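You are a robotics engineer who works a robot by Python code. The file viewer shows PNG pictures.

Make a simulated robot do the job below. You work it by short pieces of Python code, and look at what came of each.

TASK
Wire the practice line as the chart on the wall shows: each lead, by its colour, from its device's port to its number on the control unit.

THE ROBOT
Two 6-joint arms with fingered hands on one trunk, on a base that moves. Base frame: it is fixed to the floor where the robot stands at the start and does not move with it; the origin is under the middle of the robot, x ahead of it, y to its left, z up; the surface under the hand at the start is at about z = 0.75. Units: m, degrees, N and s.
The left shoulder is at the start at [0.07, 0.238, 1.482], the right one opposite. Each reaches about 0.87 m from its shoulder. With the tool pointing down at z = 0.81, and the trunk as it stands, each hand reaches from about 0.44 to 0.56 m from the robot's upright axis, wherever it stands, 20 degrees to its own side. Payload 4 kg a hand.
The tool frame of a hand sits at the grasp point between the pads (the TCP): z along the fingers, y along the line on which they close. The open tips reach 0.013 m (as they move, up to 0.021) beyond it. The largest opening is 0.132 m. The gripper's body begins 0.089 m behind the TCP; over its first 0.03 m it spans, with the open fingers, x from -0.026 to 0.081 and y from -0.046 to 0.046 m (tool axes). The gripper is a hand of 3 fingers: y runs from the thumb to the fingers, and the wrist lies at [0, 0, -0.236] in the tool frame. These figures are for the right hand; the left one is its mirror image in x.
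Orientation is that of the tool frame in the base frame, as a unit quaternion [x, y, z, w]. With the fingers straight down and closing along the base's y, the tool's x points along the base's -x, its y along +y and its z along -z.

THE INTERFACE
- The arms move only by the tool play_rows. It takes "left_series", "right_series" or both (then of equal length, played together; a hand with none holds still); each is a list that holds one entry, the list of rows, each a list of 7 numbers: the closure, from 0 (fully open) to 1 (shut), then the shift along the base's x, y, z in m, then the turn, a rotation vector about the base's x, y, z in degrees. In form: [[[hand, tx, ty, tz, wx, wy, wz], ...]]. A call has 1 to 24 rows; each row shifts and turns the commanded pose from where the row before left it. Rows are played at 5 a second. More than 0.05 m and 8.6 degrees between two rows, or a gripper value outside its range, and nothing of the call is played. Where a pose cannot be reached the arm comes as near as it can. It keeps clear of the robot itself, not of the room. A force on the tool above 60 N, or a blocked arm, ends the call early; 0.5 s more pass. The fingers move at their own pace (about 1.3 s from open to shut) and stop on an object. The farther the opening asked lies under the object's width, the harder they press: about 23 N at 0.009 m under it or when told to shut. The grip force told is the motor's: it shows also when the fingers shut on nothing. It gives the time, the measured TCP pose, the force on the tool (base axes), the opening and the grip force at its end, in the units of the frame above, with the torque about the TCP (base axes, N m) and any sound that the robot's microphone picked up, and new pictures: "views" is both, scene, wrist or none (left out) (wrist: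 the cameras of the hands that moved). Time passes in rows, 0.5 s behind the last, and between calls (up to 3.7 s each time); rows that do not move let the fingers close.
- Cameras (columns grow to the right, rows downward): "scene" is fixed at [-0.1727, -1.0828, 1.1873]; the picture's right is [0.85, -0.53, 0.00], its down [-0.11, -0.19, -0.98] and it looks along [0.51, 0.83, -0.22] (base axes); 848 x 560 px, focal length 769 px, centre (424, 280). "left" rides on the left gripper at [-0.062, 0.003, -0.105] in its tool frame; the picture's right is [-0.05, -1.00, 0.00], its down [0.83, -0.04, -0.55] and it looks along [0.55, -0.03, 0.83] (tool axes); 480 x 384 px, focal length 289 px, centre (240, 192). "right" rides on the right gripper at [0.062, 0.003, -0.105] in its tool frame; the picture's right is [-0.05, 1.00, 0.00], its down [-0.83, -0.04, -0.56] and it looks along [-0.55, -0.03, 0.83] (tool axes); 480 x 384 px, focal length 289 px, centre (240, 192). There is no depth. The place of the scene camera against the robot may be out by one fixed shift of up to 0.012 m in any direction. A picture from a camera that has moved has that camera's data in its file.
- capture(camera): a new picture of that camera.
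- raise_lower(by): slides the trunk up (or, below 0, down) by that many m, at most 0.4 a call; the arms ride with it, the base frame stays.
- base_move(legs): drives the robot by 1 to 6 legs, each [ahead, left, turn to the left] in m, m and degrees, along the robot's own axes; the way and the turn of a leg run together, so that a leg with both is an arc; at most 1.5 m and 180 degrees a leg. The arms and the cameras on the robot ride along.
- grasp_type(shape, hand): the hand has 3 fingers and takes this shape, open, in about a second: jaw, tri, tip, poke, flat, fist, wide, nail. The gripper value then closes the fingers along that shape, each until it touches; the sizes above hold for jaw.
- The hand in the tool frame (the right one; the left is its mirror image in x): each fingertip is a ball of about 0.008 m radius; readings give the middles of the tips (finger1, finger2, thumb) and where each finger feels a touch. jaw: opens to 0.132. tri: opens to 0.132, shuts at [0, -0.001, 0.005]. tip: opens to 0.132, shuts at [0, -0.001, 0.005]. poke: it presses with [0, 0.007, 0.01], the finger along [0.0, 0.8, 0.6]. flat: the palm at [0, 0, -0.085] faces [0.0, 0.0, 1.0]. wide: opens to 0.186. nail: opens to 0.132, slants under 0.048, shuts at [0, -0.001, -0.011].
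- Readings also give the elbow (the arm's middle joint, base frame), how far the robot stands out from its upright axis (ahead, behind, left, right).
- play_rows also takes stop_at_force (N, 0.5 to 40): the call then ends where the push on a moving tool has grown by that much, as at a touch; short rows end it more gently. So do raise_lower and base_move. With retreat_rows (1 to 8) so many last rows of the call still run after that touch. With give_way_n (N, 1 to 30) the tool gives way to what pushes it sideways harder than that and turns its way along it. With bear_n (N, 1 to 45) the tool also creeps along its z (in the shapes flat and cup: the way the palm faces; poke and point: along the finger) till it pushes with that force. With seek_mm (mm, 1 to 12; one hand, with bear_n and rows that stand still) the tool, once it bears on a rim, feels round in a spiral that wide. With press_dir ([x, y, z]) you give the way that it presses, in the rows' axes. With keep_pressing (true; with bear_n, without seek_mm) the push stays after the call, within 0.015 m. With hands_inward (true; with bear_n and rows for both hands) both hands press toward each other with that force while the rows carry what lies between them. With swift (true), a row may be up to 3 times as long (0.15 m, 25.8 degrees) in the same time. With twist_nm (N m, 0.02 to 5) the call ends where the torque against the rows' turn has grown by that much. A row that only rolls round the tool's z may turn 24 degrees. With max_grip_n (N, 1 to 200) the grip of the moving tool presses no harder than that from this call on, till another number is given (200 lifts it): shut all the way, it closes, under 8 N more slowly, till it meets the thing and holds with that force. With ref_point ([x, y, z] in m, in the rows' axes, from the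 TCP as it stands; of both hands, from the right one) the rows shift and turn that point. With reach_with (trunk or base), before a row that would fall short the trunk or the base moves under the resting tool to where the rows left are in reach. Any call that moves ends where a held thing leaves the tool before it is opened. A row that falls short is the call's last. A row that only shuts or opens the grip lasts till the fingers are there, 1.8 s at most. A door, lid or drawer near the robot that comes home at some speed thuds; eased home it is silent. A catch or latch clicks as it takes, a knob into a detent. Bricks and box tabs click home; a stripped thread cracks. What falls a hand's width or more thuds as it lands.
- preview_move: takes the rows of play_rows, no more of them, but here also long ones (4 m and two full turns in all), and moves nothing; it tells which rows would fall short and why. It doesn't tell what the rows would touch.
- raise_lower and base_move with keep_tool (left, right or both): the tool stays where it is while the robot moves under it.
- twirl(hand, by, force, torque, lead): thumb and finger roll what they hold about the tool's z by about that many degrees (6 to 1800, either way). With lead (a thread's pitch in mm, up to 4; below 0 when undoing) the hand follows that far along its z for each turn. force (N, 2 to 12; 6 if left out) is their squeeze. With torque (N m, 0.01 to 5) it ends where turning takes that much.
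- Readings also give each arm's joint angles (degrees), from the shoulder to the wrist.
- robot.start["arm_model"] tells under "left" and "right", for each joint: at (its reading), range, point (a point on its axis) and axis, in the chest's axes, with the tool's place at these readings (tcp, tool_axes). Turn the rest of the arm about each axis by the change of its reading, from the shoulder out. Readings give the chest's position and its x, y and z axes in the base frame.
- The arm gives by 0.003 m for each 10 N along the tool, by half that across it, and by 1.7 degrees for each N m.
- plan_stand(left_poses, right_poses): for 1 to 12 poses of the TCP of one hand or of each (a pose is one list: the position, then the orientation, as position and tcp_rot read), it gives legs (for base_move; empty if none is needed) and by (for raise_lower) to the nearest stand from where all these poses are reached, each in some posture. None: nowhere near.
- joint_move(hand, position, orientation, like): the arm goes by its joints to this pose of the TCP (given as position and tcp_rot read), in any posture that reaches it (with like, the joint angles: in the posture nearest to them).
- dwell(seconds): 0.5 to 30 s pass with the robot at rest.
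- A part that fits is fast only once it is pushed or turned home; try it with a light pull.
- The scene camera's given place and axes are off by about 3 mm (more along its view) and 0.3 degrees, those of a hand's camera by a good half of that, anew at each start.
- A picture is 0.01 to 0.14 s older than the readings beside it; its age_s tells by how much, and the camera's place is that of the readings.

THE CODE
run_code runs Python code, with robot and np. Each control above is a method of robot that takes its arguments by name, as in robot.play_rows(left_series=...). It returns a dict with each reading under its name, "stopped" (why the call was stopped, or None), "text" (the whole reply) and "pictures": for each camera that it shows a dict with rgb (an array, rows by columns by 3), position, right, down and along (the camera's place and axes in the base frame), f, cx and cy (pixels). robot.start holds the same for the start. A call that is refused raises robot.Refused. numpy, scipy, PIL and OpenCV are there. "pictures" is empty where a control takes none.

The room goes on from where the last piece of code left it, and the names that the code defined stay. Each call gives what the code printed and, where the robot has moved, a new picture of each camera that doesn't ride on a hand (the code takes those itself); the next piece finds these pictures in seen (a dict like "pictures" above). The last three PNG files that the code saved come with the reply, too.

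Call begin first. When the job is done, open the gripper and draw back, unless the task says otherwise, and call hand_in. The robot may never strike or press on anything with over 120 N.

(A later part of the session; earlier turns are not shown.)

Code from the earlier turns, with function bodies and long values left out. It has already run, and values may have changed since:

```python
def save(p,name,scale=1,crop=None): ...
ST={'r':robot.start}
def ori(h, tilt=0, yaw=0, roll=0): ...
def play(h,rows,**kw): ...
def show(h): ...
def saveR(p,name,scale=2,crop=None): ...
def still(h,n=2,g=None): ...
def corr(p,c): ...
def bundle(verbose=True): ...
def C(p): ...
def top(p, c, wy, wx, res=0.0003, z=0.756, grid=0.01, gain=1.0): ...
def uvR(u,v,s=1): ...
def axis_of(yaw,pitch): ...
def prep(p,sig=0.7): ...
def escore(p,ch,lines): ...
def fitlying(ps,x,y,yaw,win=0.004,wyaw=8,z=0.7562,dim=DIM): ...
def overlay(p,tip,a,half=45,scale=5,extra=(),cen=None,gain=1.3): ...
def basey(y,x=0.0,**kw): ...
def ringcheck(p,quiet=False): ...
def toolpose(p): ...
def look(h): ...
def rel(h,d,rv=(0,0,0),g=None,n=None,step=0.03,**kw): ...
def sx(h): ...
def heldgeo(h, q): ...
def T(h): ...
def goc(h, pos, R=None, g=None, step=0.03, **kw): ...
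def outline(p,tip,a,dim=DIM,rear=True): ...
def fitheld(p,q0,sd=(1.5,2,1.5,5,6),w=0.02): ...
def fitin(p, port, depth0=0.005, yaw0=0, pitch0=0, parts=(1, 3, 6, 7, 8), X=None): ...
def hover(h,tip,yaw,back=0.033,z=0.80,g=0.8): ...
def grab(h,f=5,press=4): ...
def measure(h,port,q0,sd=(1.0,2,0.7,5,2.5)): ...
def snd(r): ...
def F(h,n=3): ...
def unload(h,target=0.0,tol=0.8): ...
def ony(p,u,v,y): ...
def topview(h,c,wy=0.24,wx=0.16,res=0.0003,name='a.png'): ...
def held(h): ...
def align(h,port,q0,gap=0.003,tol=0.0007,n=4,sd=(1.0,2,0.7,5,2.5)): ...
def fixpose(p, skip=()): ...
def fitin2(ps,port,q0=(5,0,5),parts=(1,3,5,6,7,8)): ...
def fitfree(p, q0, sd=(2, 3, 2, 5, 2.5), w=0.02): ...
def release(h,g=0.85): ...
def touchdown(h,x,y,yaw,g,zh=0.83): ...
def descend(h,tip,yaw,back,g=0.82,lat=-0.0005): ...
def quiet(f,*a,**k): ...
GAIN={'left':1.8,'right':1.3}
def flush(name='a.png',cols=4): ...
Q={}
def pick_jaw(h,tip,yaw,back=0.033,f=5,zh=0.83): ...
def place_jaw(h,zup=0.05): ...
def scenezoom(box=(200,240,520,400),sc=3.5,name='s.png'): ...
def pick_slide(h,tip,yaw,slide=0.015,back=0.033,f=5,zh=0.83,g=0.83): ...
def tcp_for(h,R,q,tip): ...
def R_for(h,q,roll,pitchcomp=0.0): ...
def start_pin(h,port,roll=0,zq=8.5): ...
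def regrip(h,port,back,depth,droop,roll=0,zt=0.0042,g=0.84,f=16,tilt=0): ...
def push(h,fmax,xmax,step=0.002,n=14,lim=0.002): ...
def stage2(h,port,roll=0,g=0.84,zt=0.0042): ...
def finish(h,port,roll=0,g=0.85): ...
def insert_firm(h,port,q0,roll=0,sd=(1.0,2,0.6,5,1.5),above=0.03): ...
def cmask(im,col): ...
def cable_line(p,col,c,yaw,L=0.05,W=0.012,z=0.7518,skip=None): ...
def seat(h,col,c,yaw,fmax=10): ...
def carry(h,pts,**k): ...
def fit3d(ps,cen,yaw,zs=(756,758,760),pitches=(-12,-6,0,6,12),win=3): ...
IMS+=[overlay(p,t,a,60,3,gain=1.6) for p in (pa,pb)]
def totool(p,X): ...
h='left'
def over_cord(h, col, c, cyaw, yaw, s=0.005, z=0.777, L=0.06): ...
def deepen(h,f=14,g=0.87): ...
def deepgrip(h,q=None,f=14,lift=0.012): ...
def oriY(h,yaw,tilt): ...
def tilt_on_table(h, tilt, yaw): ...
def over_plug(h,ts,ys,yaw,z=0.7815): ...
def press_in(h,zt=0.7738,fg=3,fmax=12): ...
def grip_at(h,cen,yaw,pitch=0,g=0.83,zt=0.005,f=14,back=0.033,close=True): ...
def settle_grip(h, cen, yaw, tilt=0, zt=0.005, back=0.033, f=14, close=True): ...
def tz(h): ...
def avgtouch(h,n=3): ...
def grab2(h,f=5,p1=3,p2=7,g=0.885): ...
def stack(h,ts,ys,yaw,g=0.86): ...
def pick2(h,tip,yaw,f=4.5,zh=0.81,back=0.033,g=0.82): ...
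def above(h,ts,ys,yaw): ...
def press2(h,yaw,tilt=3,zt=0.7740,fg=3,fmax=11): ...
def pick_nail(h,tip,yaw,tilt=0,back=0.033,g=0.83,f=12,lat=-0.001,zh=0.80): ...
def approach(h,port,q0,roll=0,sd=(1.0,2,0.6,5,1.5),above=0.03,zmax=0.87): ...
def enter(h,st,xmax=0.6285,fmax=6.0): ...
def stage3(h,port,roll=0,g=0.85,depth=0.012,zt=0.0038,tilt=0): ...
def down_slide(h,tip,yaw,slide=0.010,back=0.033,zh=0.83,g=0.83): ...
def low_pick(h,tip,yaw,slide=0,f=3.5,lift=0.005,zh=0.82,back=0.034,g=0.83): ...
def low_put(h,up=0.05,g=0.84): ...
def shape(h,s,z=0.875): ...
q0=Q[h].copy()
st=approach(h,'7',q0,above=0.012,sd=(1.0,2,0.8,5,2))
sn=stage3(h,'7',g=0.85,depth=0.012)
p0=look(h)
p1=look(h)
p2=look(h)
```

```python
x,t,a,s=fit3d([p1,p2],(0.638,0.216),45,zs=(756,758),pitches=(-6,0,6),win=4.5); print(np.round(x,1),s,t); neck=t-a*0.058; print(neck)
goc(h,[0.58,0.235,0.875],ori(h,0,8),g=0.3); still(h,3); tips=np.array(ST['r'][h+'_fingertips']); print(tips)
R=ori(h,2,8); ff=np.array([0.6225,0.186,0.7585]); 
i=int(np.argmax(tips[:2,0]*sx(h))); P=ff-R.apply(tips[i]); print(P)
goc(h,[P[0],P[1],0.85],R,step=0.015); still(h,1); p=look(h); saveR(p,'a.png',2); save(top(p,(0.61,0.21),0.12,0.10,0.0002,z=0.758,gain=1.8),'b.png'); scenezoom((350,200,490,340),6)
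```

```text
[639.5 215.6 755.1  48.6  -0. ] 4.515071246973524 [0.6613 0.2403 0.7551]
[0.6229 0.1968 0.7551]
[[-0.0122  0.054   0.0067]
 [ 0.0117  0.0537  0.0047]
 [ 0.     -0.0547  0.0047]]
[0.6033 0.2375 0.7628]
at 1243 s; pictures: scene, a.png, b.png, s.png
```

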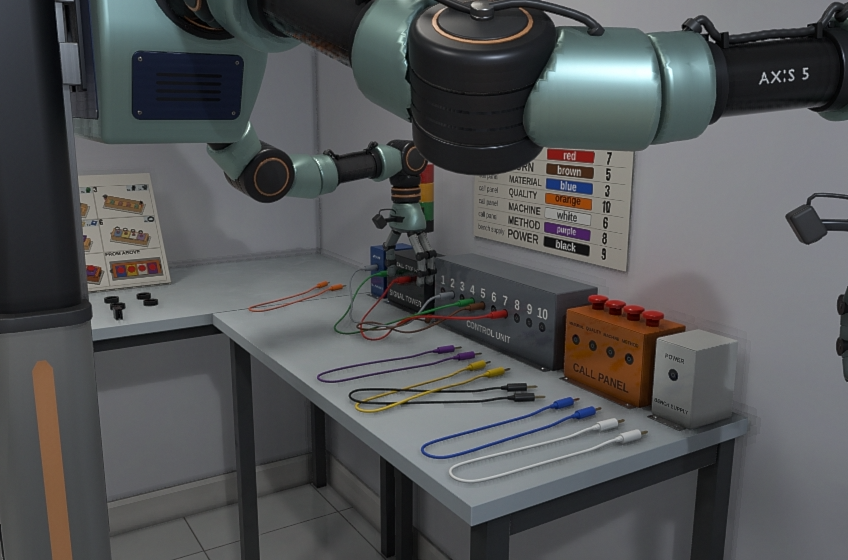

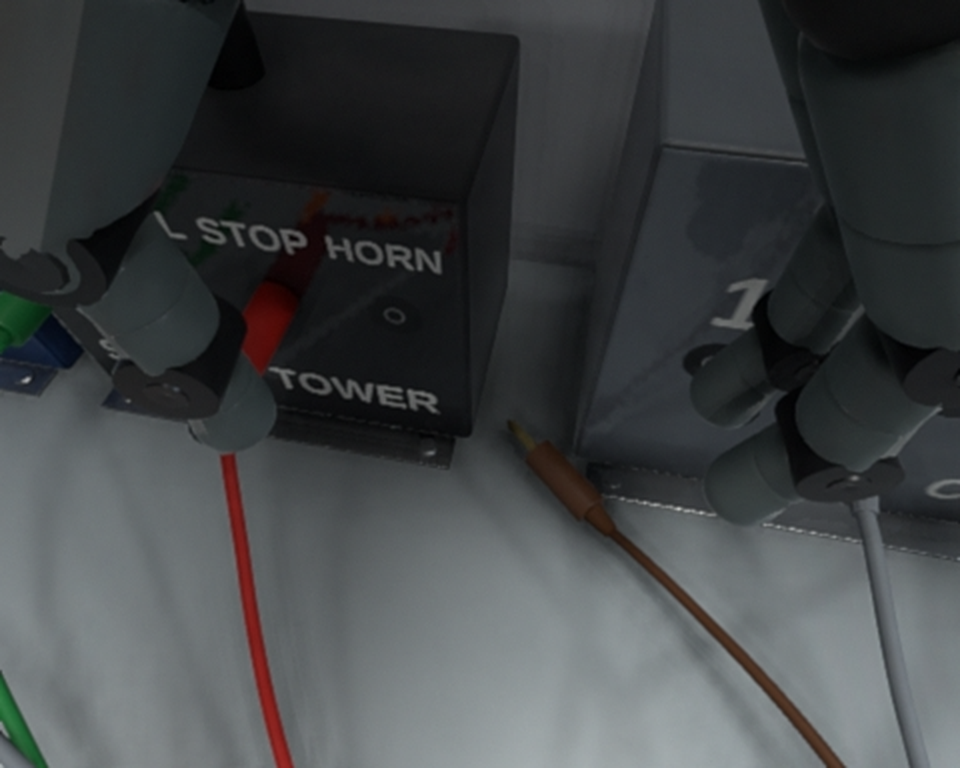

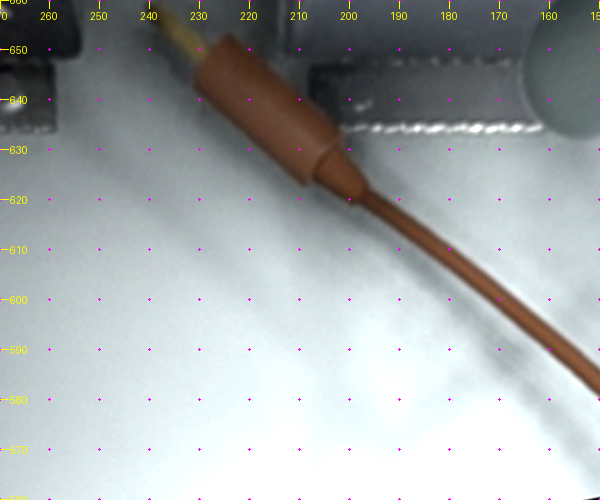

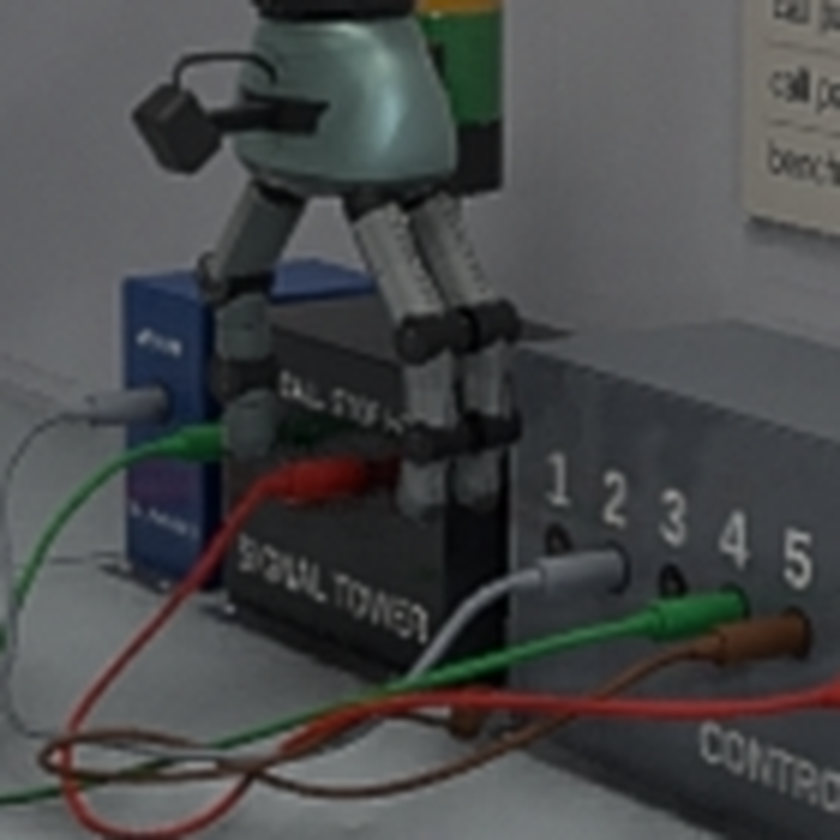

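```python
def snap(h,c=(100,300,140,340)):
    p=look(h); IMS.append(np.clip(p['rgb'][::-1,::-1][c[0]:c[1],c[2]:c[3]]*GAIN[h],0,255).astype(np.uint8)); return p
W=(30,384,100,454)
r=goc(h,[P[0],P[1],0.785],R,step=0.006,stop_at_force=2); still(h,1); p=snap(h,W); print(p['tcp']-P,T(h))
if not r['stopped']:
    r=goc(h,[P[0],P[1],0.772],R,step=0.004,stop_at_force=2)
    r=quiet(rel,h,[0,0,-0.009],n=9,stop_at_force=1.5); p=snap(h,W); print(p['tcp'],T(h))
flush()
```

```text
[0.0008 0.0006 0.0234] t=1246.2 p=[0.6025 0.2369 0.7864] F=[0.12, -0.33, 0.16] w=0.0922 gf=0.0 tips=[[54.0, 6.7], [53.7, 4.7], [-54.7, 4.7]] touch=None
[0.6024 0.2378 0.7655] t=1250.5 p=[0.6018 0.2371 0.7659] F=[0.5, -0.1, 0.7] w=0.0922 gf=0.1 tips=[[54.4, 4.7], [53.7, 4.7], [-54.7, 4.7]] touch=None
at 1251 s; pictures: scene, a.png
```

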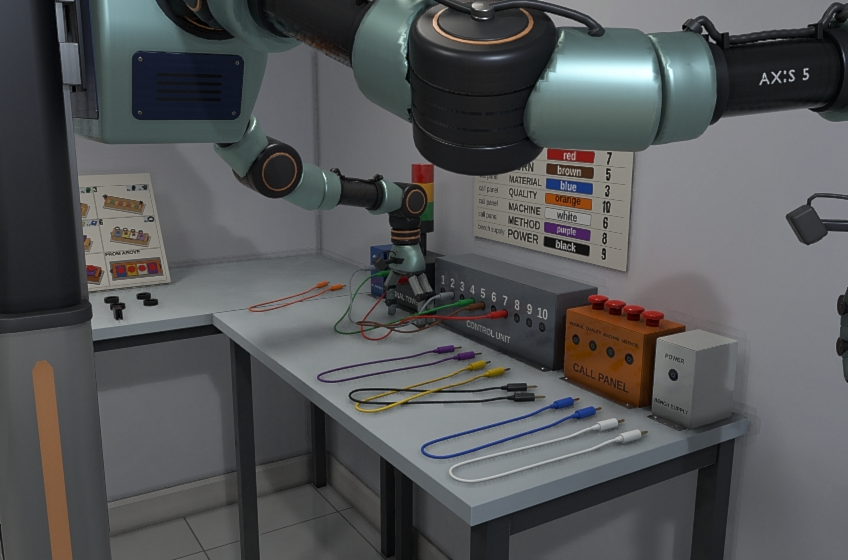

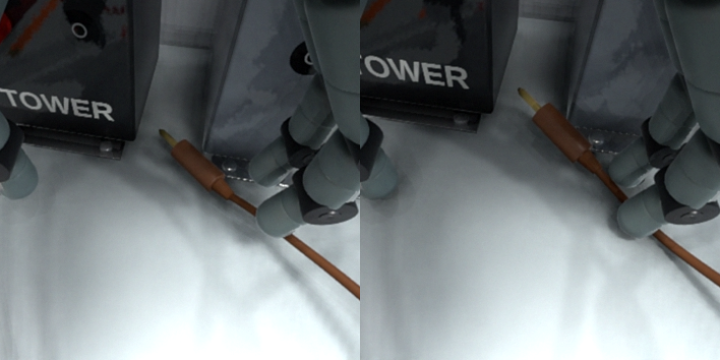

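```python
rel(h,[0,0,0.0005],n=1)
for gs in ((0.36,0.42,0.48,0.54),(0.60,0.66,0.72,0.78),(0.82,0.86,0.90,0.93)):
    r=play(h,[[g,-0.0013,-0.0009,0,0,0,0] for g in gs],stop_at_force=3,max_grip_n=4); still(h,1); p=snap(h,(60,340,100,380)); print(T(h))
    if r['stopped']: break
flush()
```

```text
t=1253.1 p=[0.5976 0.2337 0.7662] F=[0.33, -0.37, 0.15] w=0.0589 gf=0.0 tips=[[37.6, 4.6], [37.0, 5.0], [-38.5, 3.6]] touch=None
t=1255.2 p=[0.5906 0.2296 0.7666] F=[-0.43, -0.04, -0.09] w=0.0302 gf=0.0 tips=[[22.7, 5.1], [22.7, 5.2], [-23.1, 3.2]] touch=None
t=1257.0 p=[0.5862 0.2269 0.7672] F=[-0.09, -0.26, -0.1] w=0.0097 gf=0.1 tips=[[13.7, 4.7], [12.8, 4.7], [-12.9, 4.2]] touch=None
at 1257 s; pictures: scene, a.png
```

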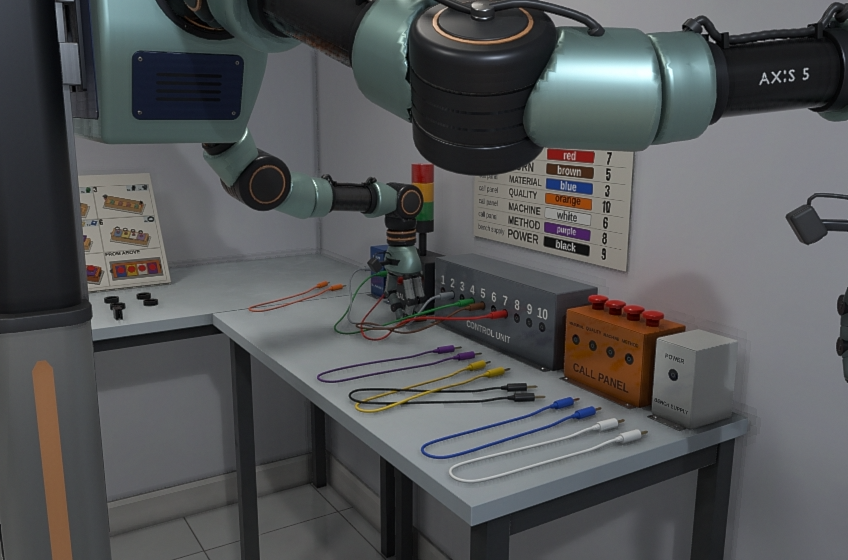

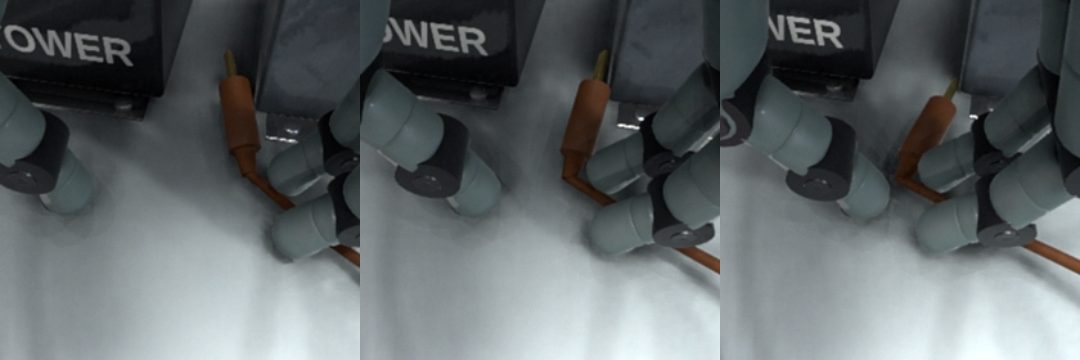

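```python
play(h,[[1,0,0,0,0,0,0]]*3,max_grip_n=5); snap(h,(60,340,100,380)); print(T(h))
r=rel(h,[-0.018,0.002,0.001],[0,0,8],n=6,stop_at_force=3); snap(h,(60,340,100,380))
r=rel(h,[-0.016,-0.004,0],[0,0,12],n=6,stop_at_force=3); snap(h,(60,340,100,380)); print(T(h))
flush()
```

```text
t=1258.4 p=[0.5863 0.227  0.7672] F=[0.04, -0.03, -0.08] w=0.0 gf=4.2 tips=[[4.4, 6.0], [5.2, 5.3], [-3.6, 3.9]] touch=None
t=1261.8 p=[0.5515 0.2233 0.7679] F=[0.0, 0.9, 0.5] w=0.0 gf=4.0 tips=[[2.7, 6.0], [5.2, 5.3], [-4.0, 4.8]] touch=None
at 1262 s; pictures: scene, a.png
```

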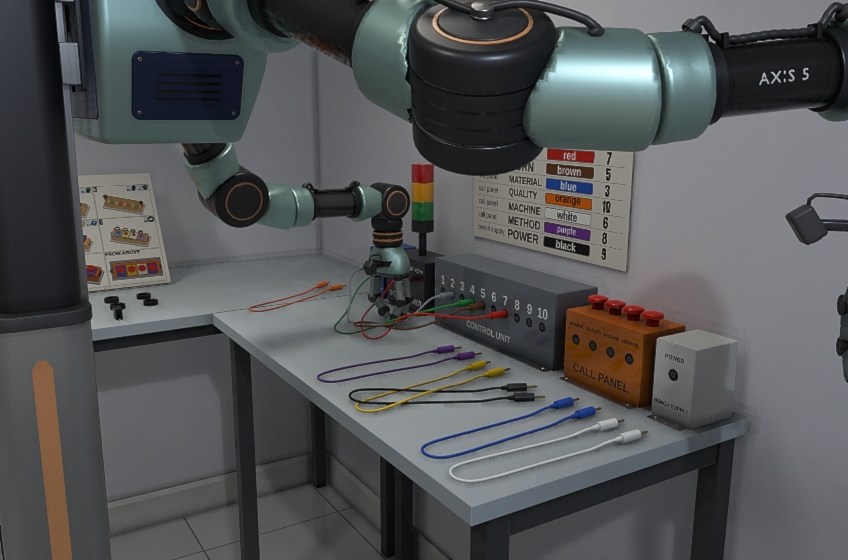

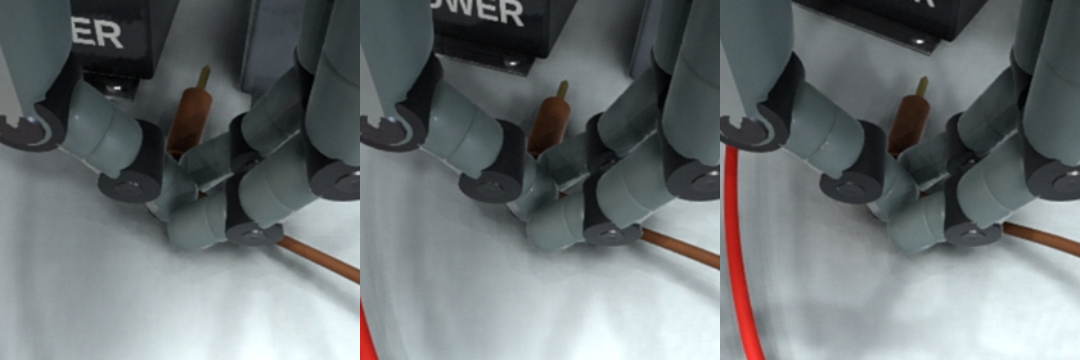

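```python
rel(h,[-0.006,0,0],[0,0,6],n=3,stop_at_force=3)
play(h,[[0.88,0,0,0,0,0,0]]*3); snap(h,(60,340,100,380))
rel(h,[0,0,0.03],step=0.006); snap(h,(60,340,100,380)); rel(h,[0,0,0.05],step=0.015)
goc(h,[0.56,0.23,0.855],ori(h,0,5),g=0.4); still(h,2); p1=topview(h,(0.58,0.225),0.18,0.15,0.0002,'b.png'); flush()
```

```text
at 1270 s; pictures: scene, b.png, a.png
```

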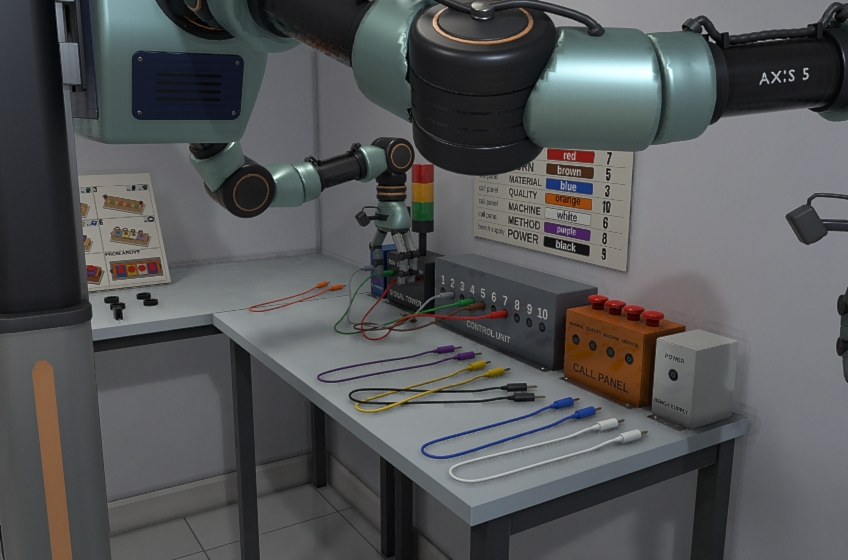

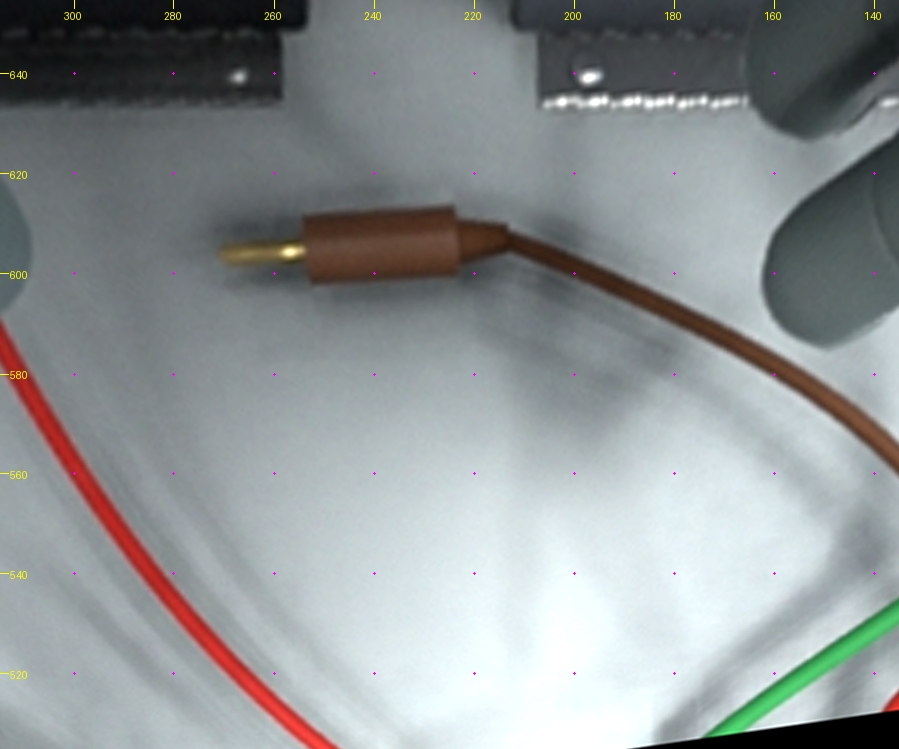

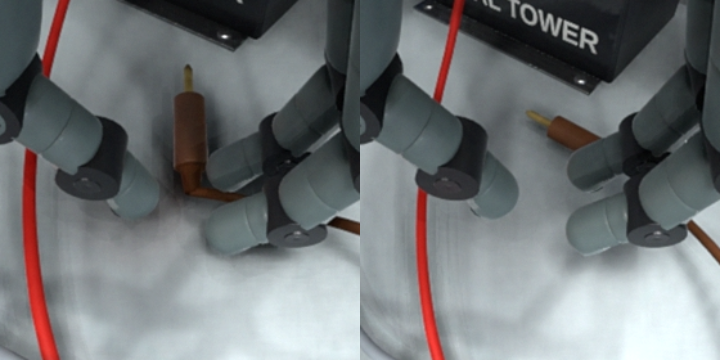

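```python
tip,yaw,s=fitlying([p1],0.604,0.271,93); print(tip,yaw,s)
goc(h,[0.55,0.23,0.875],ori(h,0,45),g=0.5); shape(h,'nail')
TZ={}
for g in (0.36,0.55,0.62,0.66,0.70,0.78):
    play(h,[[g,0,0,0,0,0,0]]*4); TZ[g]=np.round(np.mean([still(h,1)[h+'_fingertips'] for i in range(2)],0)*1000,1); print(g,TZ[g].tolist())
R=ori(h,0,yaw); cen=tip-axis_of(yaw,0)*0.034; lat=TZ[0.36][:2,1].mean()/1000
P=cen-R.apply([0,lat-0.0175,0]); print(P)
goc(h,[P[0],P[1],0.86],R,g=0.36); still(h,3); p=look(h); saveR(p,'a.png',2); scenezoom((340,200,480,340),6); show(h)
```

```text
[0.6037 0.2713 0.7562] 93.25726736759884 4.836589336395264
0.36 [[-11.8, 50.1, 5.0], [12.1, 50.3, 5.5], [0.0, -51.5, 4.5]]
0.55 [[-11.9, 38.3, -1.7], [11.6, 36.8, -3.4], [0.0, -38.4, -4.1]]
0.62 [[-11.6, 32.8, -8.6], [12.0, 33.4, -9.6], [-0.1, -34.3, -10.3]]
0.66 [[-12.5, 31.6, -9.7], [11.6, 29.6, -10.6], [-0.3, -31.2, -12.5]]
0.7 [[-11.6, 27.7, -11.0], [12.1, 28.0, -10.9], [-0.8, -28.7, -12.1]]
0.78 [[-12.6, 23.2, -11.3], [12.1, 21.5, -11.7], [0.4, -23.2, -11.0]]
[0.573  0.2355 0.7562]
left p [0.5725 0.2343 0.8615] F [0.2, 0.3, 0.1] T [-0.03, 0.04, 0.02] w 0.0841 gf 0.0 J [30.6, 14.7, 0.0, 71.2, 13.0, -101.8, -1.3]
at 1289 s; pictures: scene, a.png, s.png
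```

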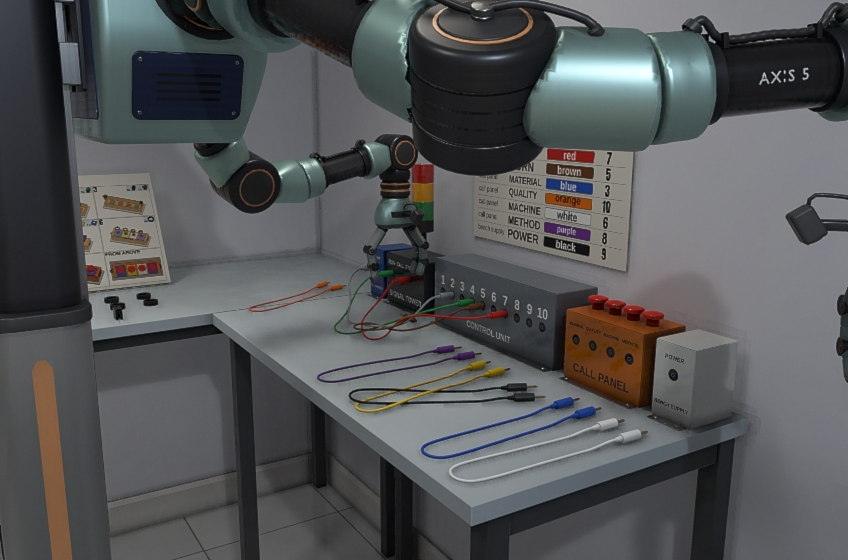

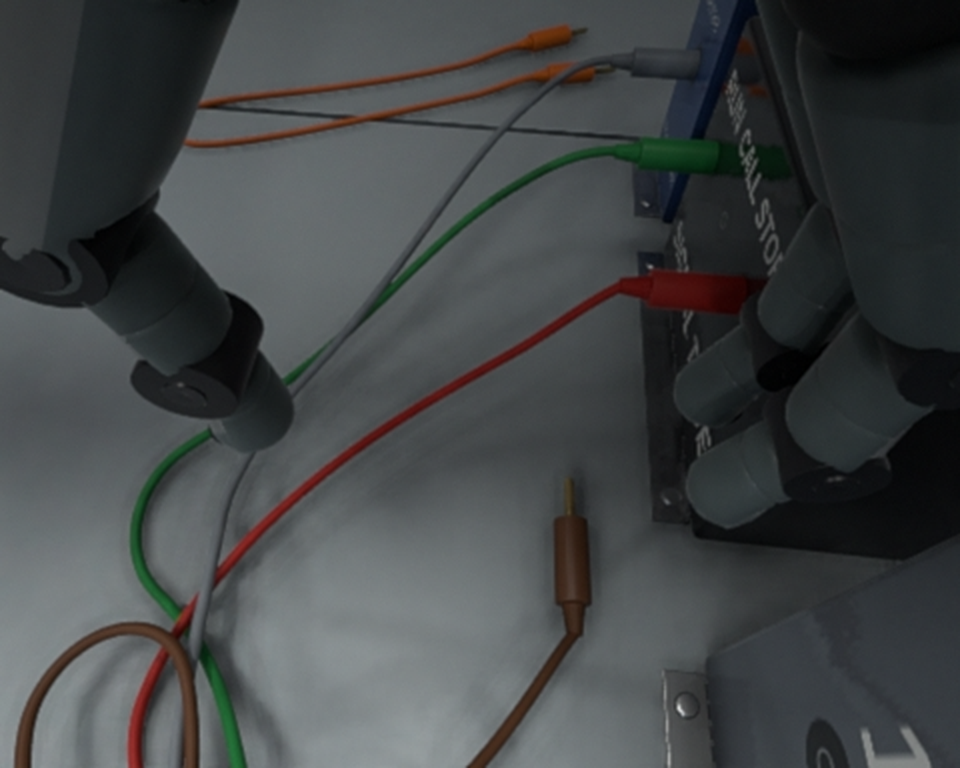

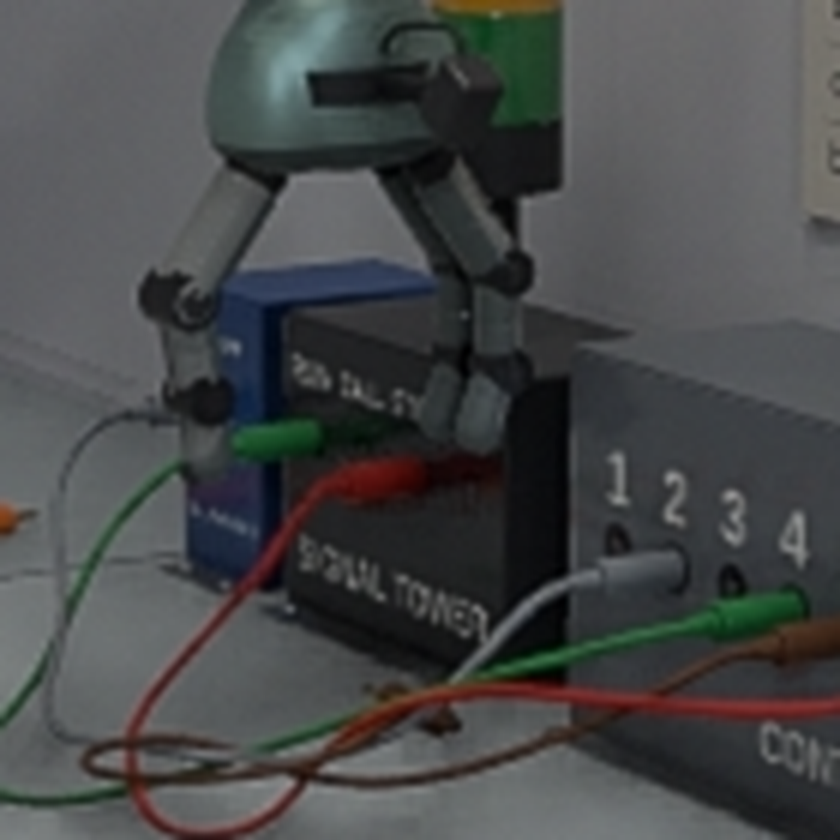

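```python
r=goc(h,[P[0],P[1],0.785],R,step=0.006,stop_at_force=2); still(h,1); p=look(h)
t2,y2,s=fitlying([p],*tip[:2],yaw); print(t2,y2,s,T(h))
if r['stopped']: raise RuntimeError('touch')
cen=t2-axis_of(y2,0)*0.034; P=cen-R.apply([0,lat-0.017,0])
goc(h,[P[0],P[1],0.772],R,step=0.005,stop_at_force=2)
quiet(rel,h,[0,0,-0.011],n=9,stop_at_force=1.5); p=snap(h,(60,340,100,380)); print(p['tcp'],T(h))
if p['tcp'][2]<0.7675:
    for g in (0.42,0.47,0.51,0.545,0.58,0.615,0.66,0.72,0.78,0.83):
        play(h,[[g,-0.0003,0,0.0004,0,0,0]]+[[g,0,0,0,0,0,0]])
        quiet(rel,h,[0,0,-0.006],n=5,stop_at_force=1.2); p=look(h); print(g,np.round(p['tcp'],4),np.round(np.array(ST['r'][h+'_fingertips'])[:,2]*1000,1),ST['r'][h+'_ft_force'])
        if g in (0.51,0.615,0.83): snap(h,(60,340,100,380))
flush()
```

```text
[0.602  0.2699 0.7562] 93.54000693463075 4.679699897766113 t=1292.3 p=[0.5722 0.2361 0.7842] F=[0.41, 0.2, -0.34] w=0.0841 gf=0.1 tips=[[50.3, 4.6], [50.0, 5.0], [-51.2, 3.9]] touch=None
[0.5714 0.2332 0.7655] t=1295.7 p=[0.5704 0.2325 0.7636] F=[0.1, -0.1, 0.7] w=0.0837 gf=0.0 tips=[[50.3, 4.6], [50.0, 5.0], [-51.2, 3.9]] touch=[None, [0.0146, 0.0527, 0.0135], None]
0.42 [0.5711 0.2334 0.7657] [5.1 5.  4.7] [0.5, 0.5, 0.1]
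0.47 [0.5701 0.2351 0.7629] [3.9 3.6 3.4] [0.2, 0.1, 0.1]
0.51 [0.5699 0.2351 0.7628] [4.  4.4 2.4] [-0.1, 1.3, 0.2]
0.545 [0.5695 0.2348 0.7588] [ 0.1  0.8 -1.9] [0.6, -0.6, 0.0]
0.58 [0.5678 0.235  0.7547] [-5.  -5.5 -7.3] [0.1, -0.4, 0.4]
0.615 [0.5699 0.2345 0.7494] [ -8.6  -9.  -10. ] [0.1, -0.6, -0.3]
0.66 [0.5695 0.2348 0.7476] [-10.9 -11.  -12.1] [-0.3, 0.6, -0.3]
0.72 [0.569  0.2347 0.7473] [-10.4 -10.8 -11.4] [-0.3, 0.5, 0.2]
0.78 [0.5682 0.2358 0.7463] [-11.6 -11.2 -11.8] [-0.5, -0.6, 0.0]
0.83 [0.567  0.2348 0.7474] [-10.7 -10.6 -12.6] [0.4, 0.3, 0.3]
at 1330 s; pictures: scene, a.png
```

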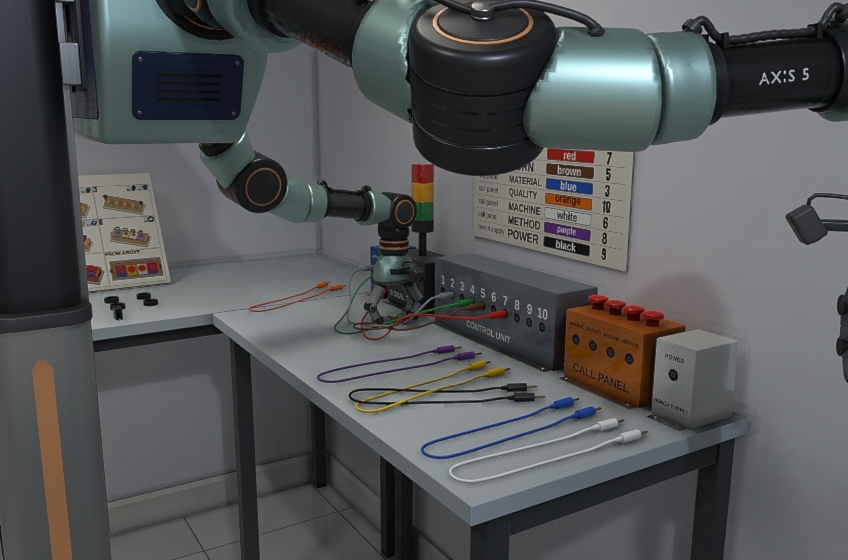

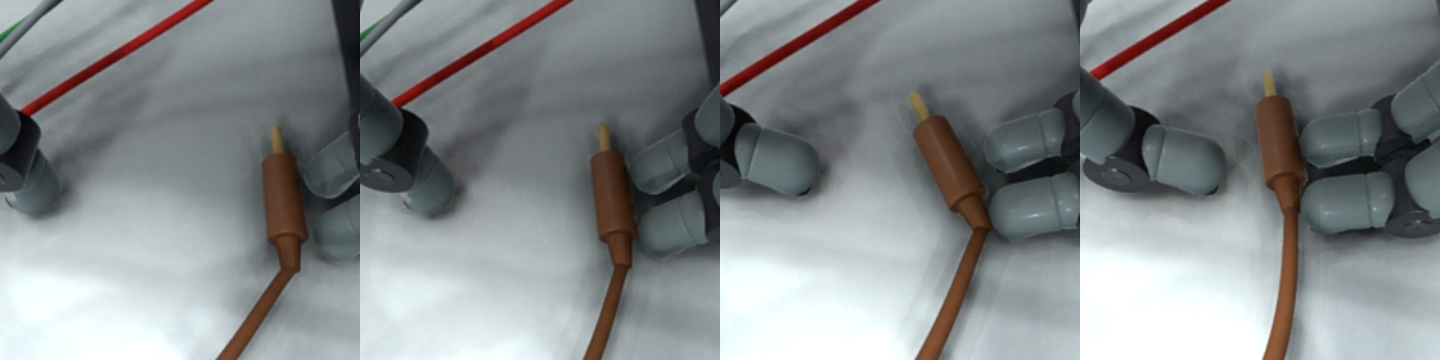

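```python
def where(h,q0,sd=(5,4,0.7,10,2.5)):
    p=look(h); best=None
    for dx in (-6,0,6):
        r=fitfree(p,[q0[0]+dx,*q0[1:]],sd=sd)
        if best is None or r[3]>best[3]: best=r
    q,t,a,s=best; print('  where',np.round(q,1),round(s,2),np.round(p['tcp'],4)); IMS.append(overlay(p,t,a,85,2.4,gain=GAIN[h])); return p,q,t,a
p,q,t,a=where(h,[45,4,-9.3,-6,0])
fw=p['R'].apply([sx(h),0,0]); rt=p['R'].apply([0,1,0])
rel(h,rt*0.004+[0,0,0.0004],n=1); rel(h,fw*0.005+rt*0.001,n=1); still(h,1)
p,q,t,a=where(h,[q[0]-3,q[1]-2,-9.3,q[3],0]); flush()
```

```text
where [44.3  3.  -9.4 -9.8  0.9] 4.23 [0.567  0.2348 0.7474]
  where [ 41.4  -0.4  -9.3 -18.8   0.5] 4.17 [0.5729 0.2393 0.7474]
at 1331 s; pictures: scene, a.png
```

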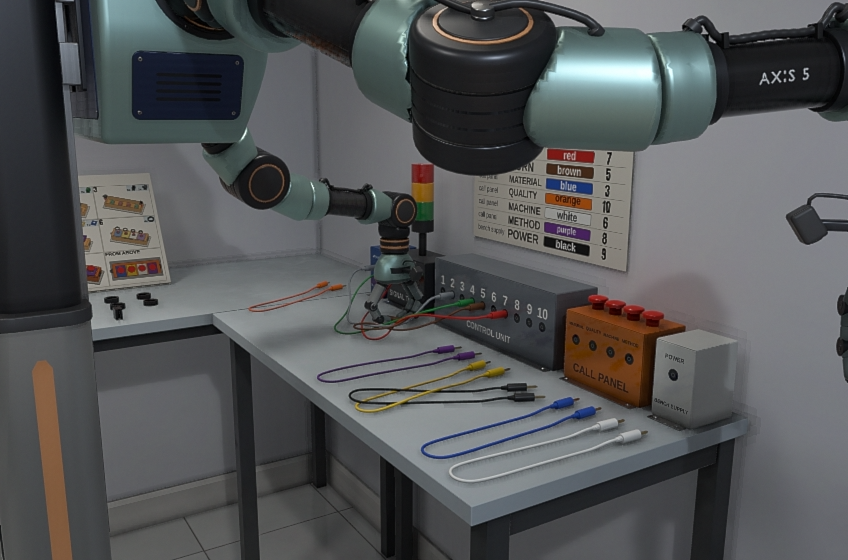

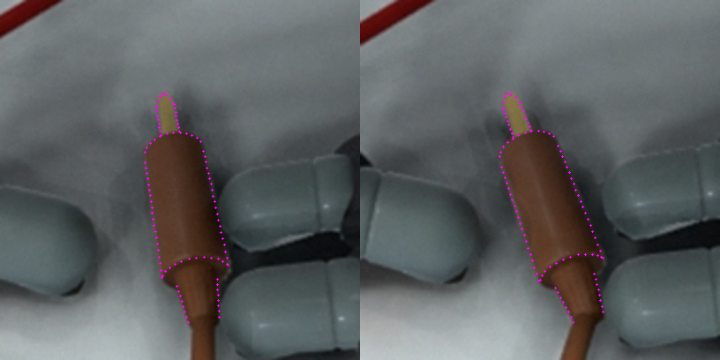

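```python
rel(h,fw*0.008+rt*0.0005,n=1); still(h,1)
p,q,t,a=where(h,[35,-1,-9.3,-20,0]); flush()
```

```text
where [ 34.4  -1.9  -9.3 -25.3   0.1] 4.26 [0.5729 0.2485 0.7473]
at 1332 s; pictures: scene, a.png
```

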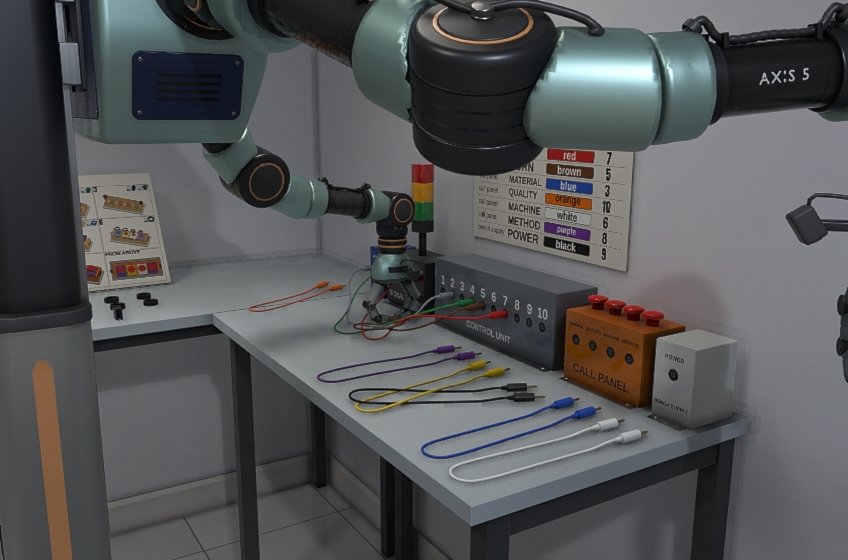

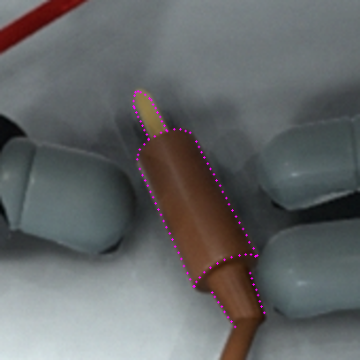

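```python
rel(h,fw*0.003,n=1); play(h,[[0.86,0,0,0,0,0,0],[0.885,0,0,0,0,0,0],[0.885,0,0,0,0,0,0]]); still(h,1)
p,q,t,a=where(h,[34,-1,-9.3,-8,0])
if 31<q[0]<36.5:
    quiet(rel,h,[0,0,-0.004],n=4,stop_at_force=2.0)
    quiet(grab,h,14,3); print(T(h))
    rel(h,[0,0,0.008],n=3); still(h,1)
    p=look(h); q,t,a,s=fitheld(p,[q[0],-2.5,-10,0,0],sd=(1.5,2,1.0,5,2.5)); Q[h]=q
    IMS.append(overlay(p,t,a,85,2.4,gain=GAIN[h])); print('held',held(h),np.round(q,1),round(s,2),T(h))
flush()
```

```text
where [ 34.4  -2.3  -9.1 -10.8   0.5] 4.18 [0.5722 0.2509 0.7484]
t=1338.4 p=[0.5726 0.25   0.7467] F=[0.63, -0.13, 3.24] w=0.01 gf=13.8 tips=[[12.0, -11.2], [10.7, -11.8], [-12.6, -12.5]] touch=[[-10.5, 6.6, -10.8], [11.1, 6.0, -11.2], [0.3, -6.8, -12.7]]
held True [ 36.6  -2.  -11.   -1.8   0.3] 4.33 t=1339.5 p=[0.5732 0.25   0.754 ] F=[0.85, 0.42, 0.25] w=0.0085 gf=14.1 tips=[[12.0, -11.2], [10.9, -11.5], [-12.6, -12.5]] touch=[[-10.5, 5.5, -11.8], [10.6, 5.0, -12.3], [-0.2, -5.3, -13.2]]
at 1340 s; pictures: scene, a.png
```

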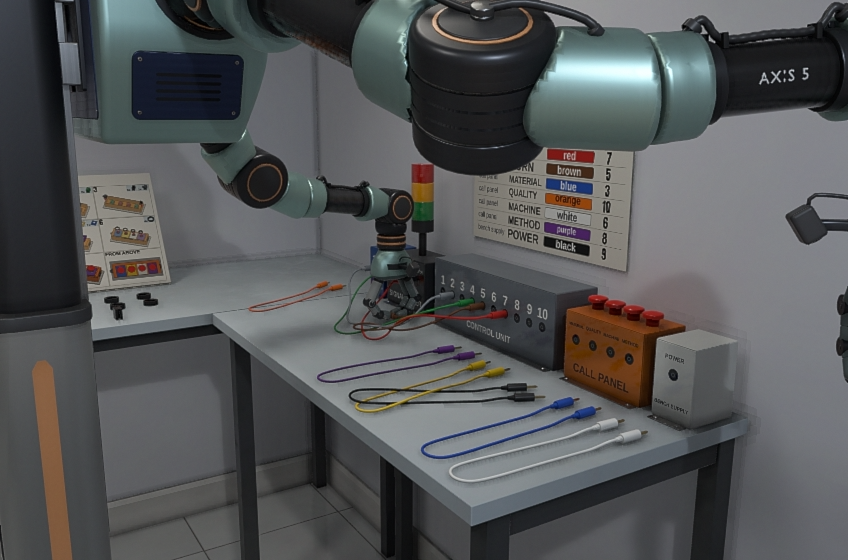

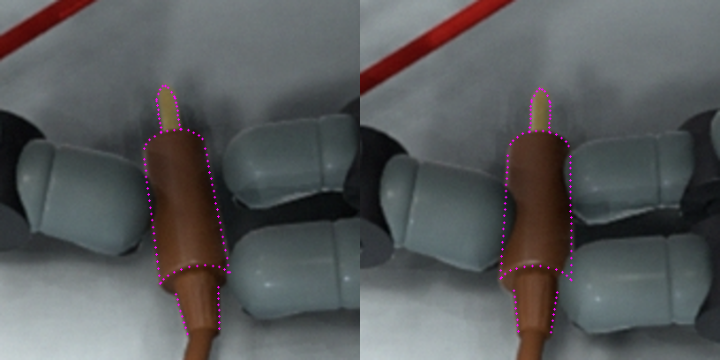

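```python
carry(h,[(0.573,0.235,0.79,80),(0.575,0.235,0.82,45)],step=0.008)
goc(h,[0.585,0.255,0.825],ori(h,0,10,20),step=0.008); still(h,1)
p=look(h); q,t,a,s=fitheld(p,Q[h]); print(np.round(q,1),s,T(h)); IMS.append(overlay(p,t,a,85,2.4,gain=GAIN[h]))
if held(h) and abs(q[4])<4.5:
    st=approach(h,'HORN',q,roll=28,above=0.008); saveR(st[0],'b.png',2); print(T(h))
flush(); scenezoom((340,200,480,340),6)
```

```text
[ 36.6  -2.1 -11.2  -2.8   1.3] 4.457835794461025 t=1344.2 p=[0.5833 0.2565 0.8255] F=[-0.04, 0.18, -0.37] w=0.0083 gf=13.7 tips=[[11.6, -11.3], [10.6, -11.8], [-12.6, -12.5]] touch=[[-10.0, 5.9, -12.3], [10.8, 4.9, -12.3], [0.0, -6.0, -13.3]]
  align [ 36.6  -2.1 -11.2  -3.    1.1] d [ 9.6 -1.7  2.2] ax [0.3 0.1] 4.41 0.93
  align [ 36.6  -2.1 -11.3  -3.    1. ] d [ 2.8  0.3 -0.9] ax [0.3 0. ] 4.35 0.69
  align [ 36.6  -2.1 -11.3  -3.    0.8] d [3.5 0.2 0. ] ax [ 0.5 -0.2] 4.34 0.84
t=1347.9 p=[0.6098 0.2797 0.8104] F=[0.12, -0.38, -0.16] w=0.0083 gf=14.8 tips=[[11.6, -11.3], [10.6, -11.8], [-12.6, -12.5]] touch=[[-10.3, 5.7, -11.9], [11.7, 4.6, -12.1], [0.3, -6.1, -12.4]]
at 1348 s; pictures: scene, b.png, a.png, s.png
```

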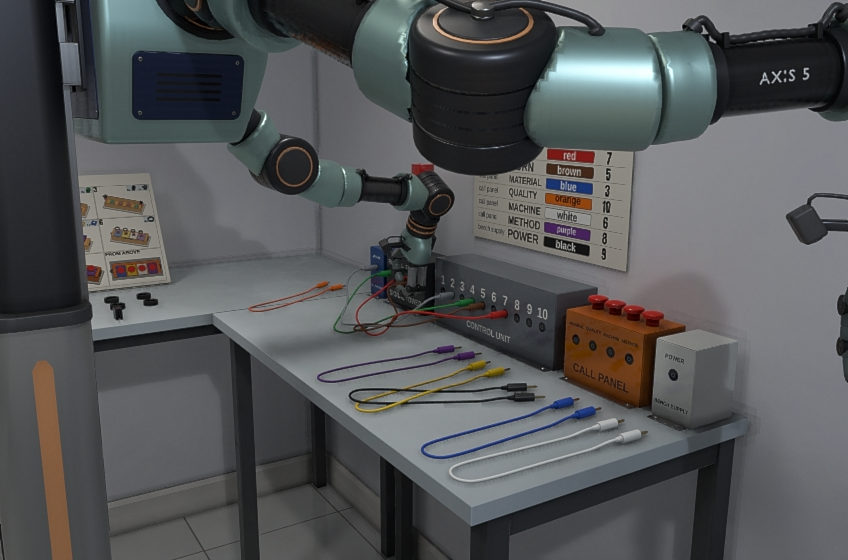

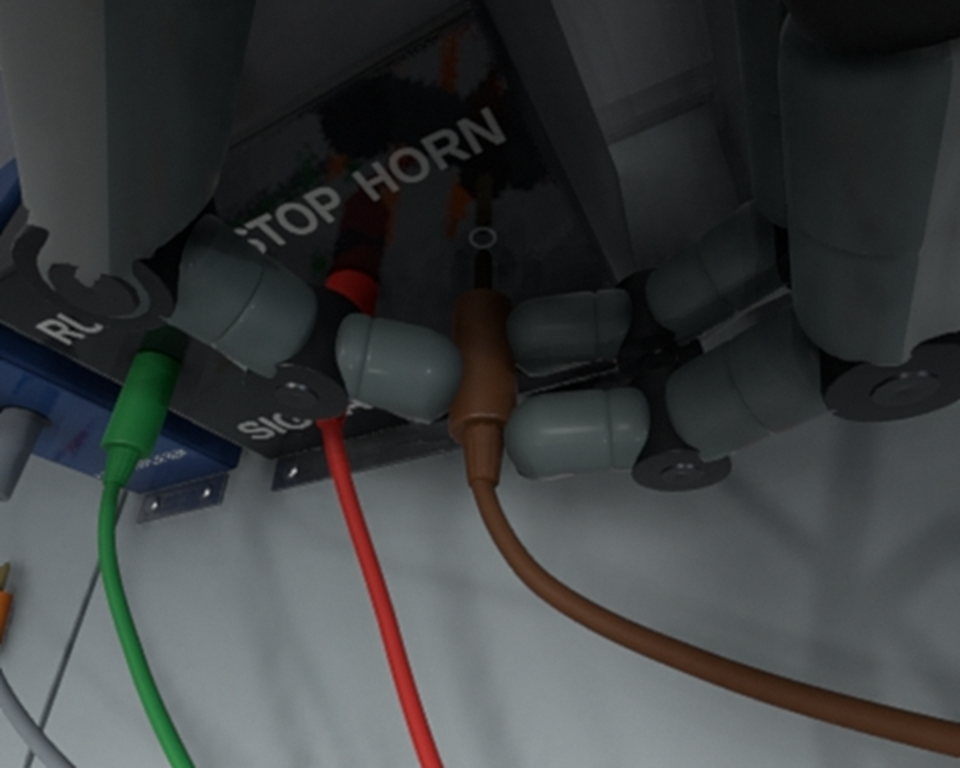

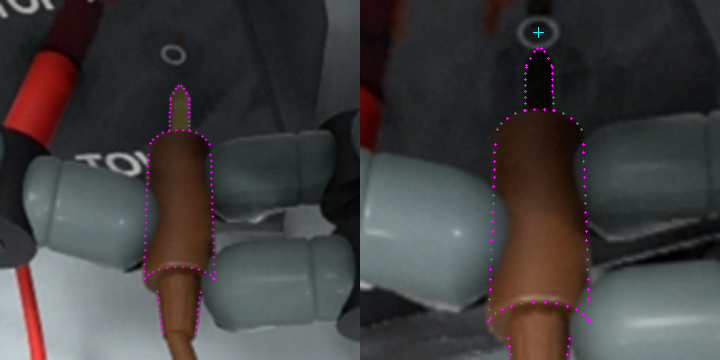

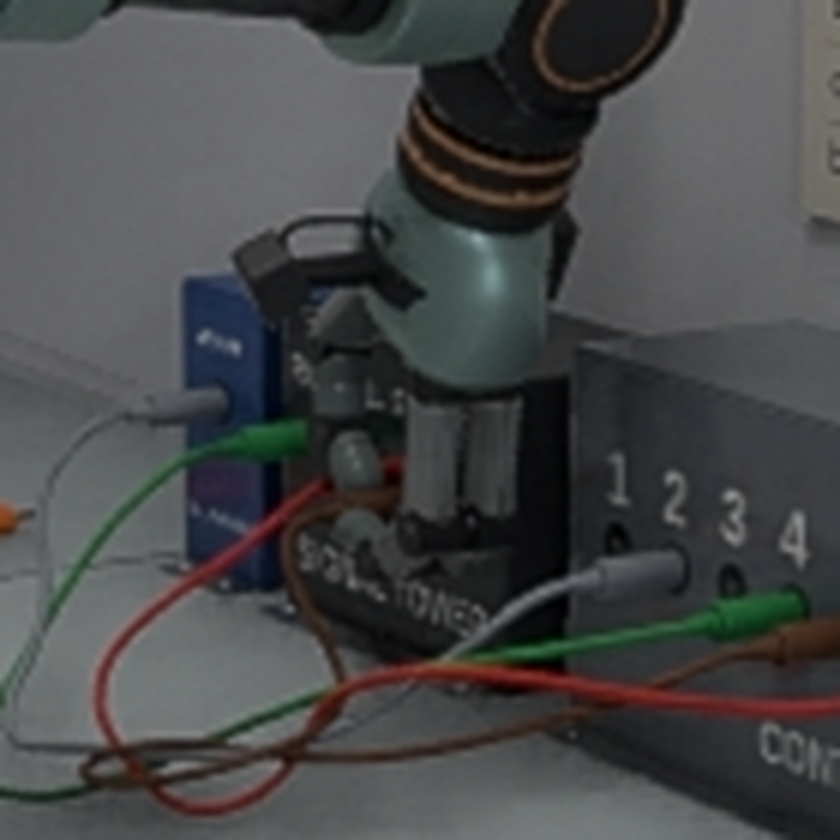

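```python
sn,dep=enter(h,st,xmax=0.6238,fmax=5.5); print(T(h),ST['r'][h+'_torque'])
if dep>0.009:
    unload(h,0,1.0)
    sn=stage3(h,'HORN',roll=28,g=0.85,depth=min(dep,0.012),zt=-0.0108,tilt=3)
    if sn: finish(h,'HORN',roll=28,g=0.84)
flush()
```

```text
push [-0.2   0.14  0.14] 0.6157 14.2 
   push [-1.16  0.36  0.75] 0.6174 14.1 
   push [-3.22 -0.09  0.48] 0.6193 14.1 
   push [-2.73 -0.27  0.92] 0.6215 14.1 
   push [-2.83 -1.18  0.47] 0.6231 14.3 
   push [-4.31 -0.29  0.64] 0.6249 14.3 
  depth 12.0
  in hand [ 35.8  -2.2 -11.6  -3.1  -0.4]
t=1354.6 p=[0.6249 0.2804 0.8109] F=[-4.31, -0.29, 0.64] w=0.0081 gf=14.3 tips=[[12.4, -11.5], [11.4, -10.5], [-12.6, -12.5]] touch=[[-11.1, 6.2, -11.5], [10.9, 5.4, -12.0], [-0.4, -5.9, -12.1]] [0.0, -0.08, 0.0]
  regrip [ 40.8  -0.7 -12.8   0.   -2.6] 4.32 tcp [0.6217 0.2805 0.8086] e [ 0.2  1.3 -0.6]
  regrip [ 39.7  -2.2 -12.2   0.1  -2.8] 4.28 tcp [0.6223 0.2782 0.8093] e [-0.5 -0.2  1.1]
   t=1363.5 p=[0.6214 0.2795 0.8108] F=[-0.1, -0.03, 0.19] w=0.0068 gf=15.6 tips=[[9.3, -12.2], [11.3, -10.4], [-13.2, -13.2]] touch=[[-8.9, 4.2, -12.3], [10.6, 6.1, -11.4], [-0.3, -5.8, -12.7]]
   push [-3.68  0.14 -0.21] 0.6216 20.2 
   push [-5.99  0.42 -0.05] 0.6221 20.0 
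   push [-10.66  -0.71   1.22] 0.6219 19.6 
   push [-11.88  -0.61   0.67] 0.6227 19.7 
   push [-14.01  -1.18   0.27] 0.623 20.1 
   push [-13.07   0.96   0.2 ] 0.6259 19.5 
   push [-14.59  -0.19   0.45] 0.6287 20.2 ['heard: snap']
  SNAP, seated [-18.77  -0.18   1.39] [0.6293 0.2779 0.8093]
  final depth/yaw/pitch [20.6 -4.1  4.2] 3.85
at 1379 s; pictures: scene, a.png
```

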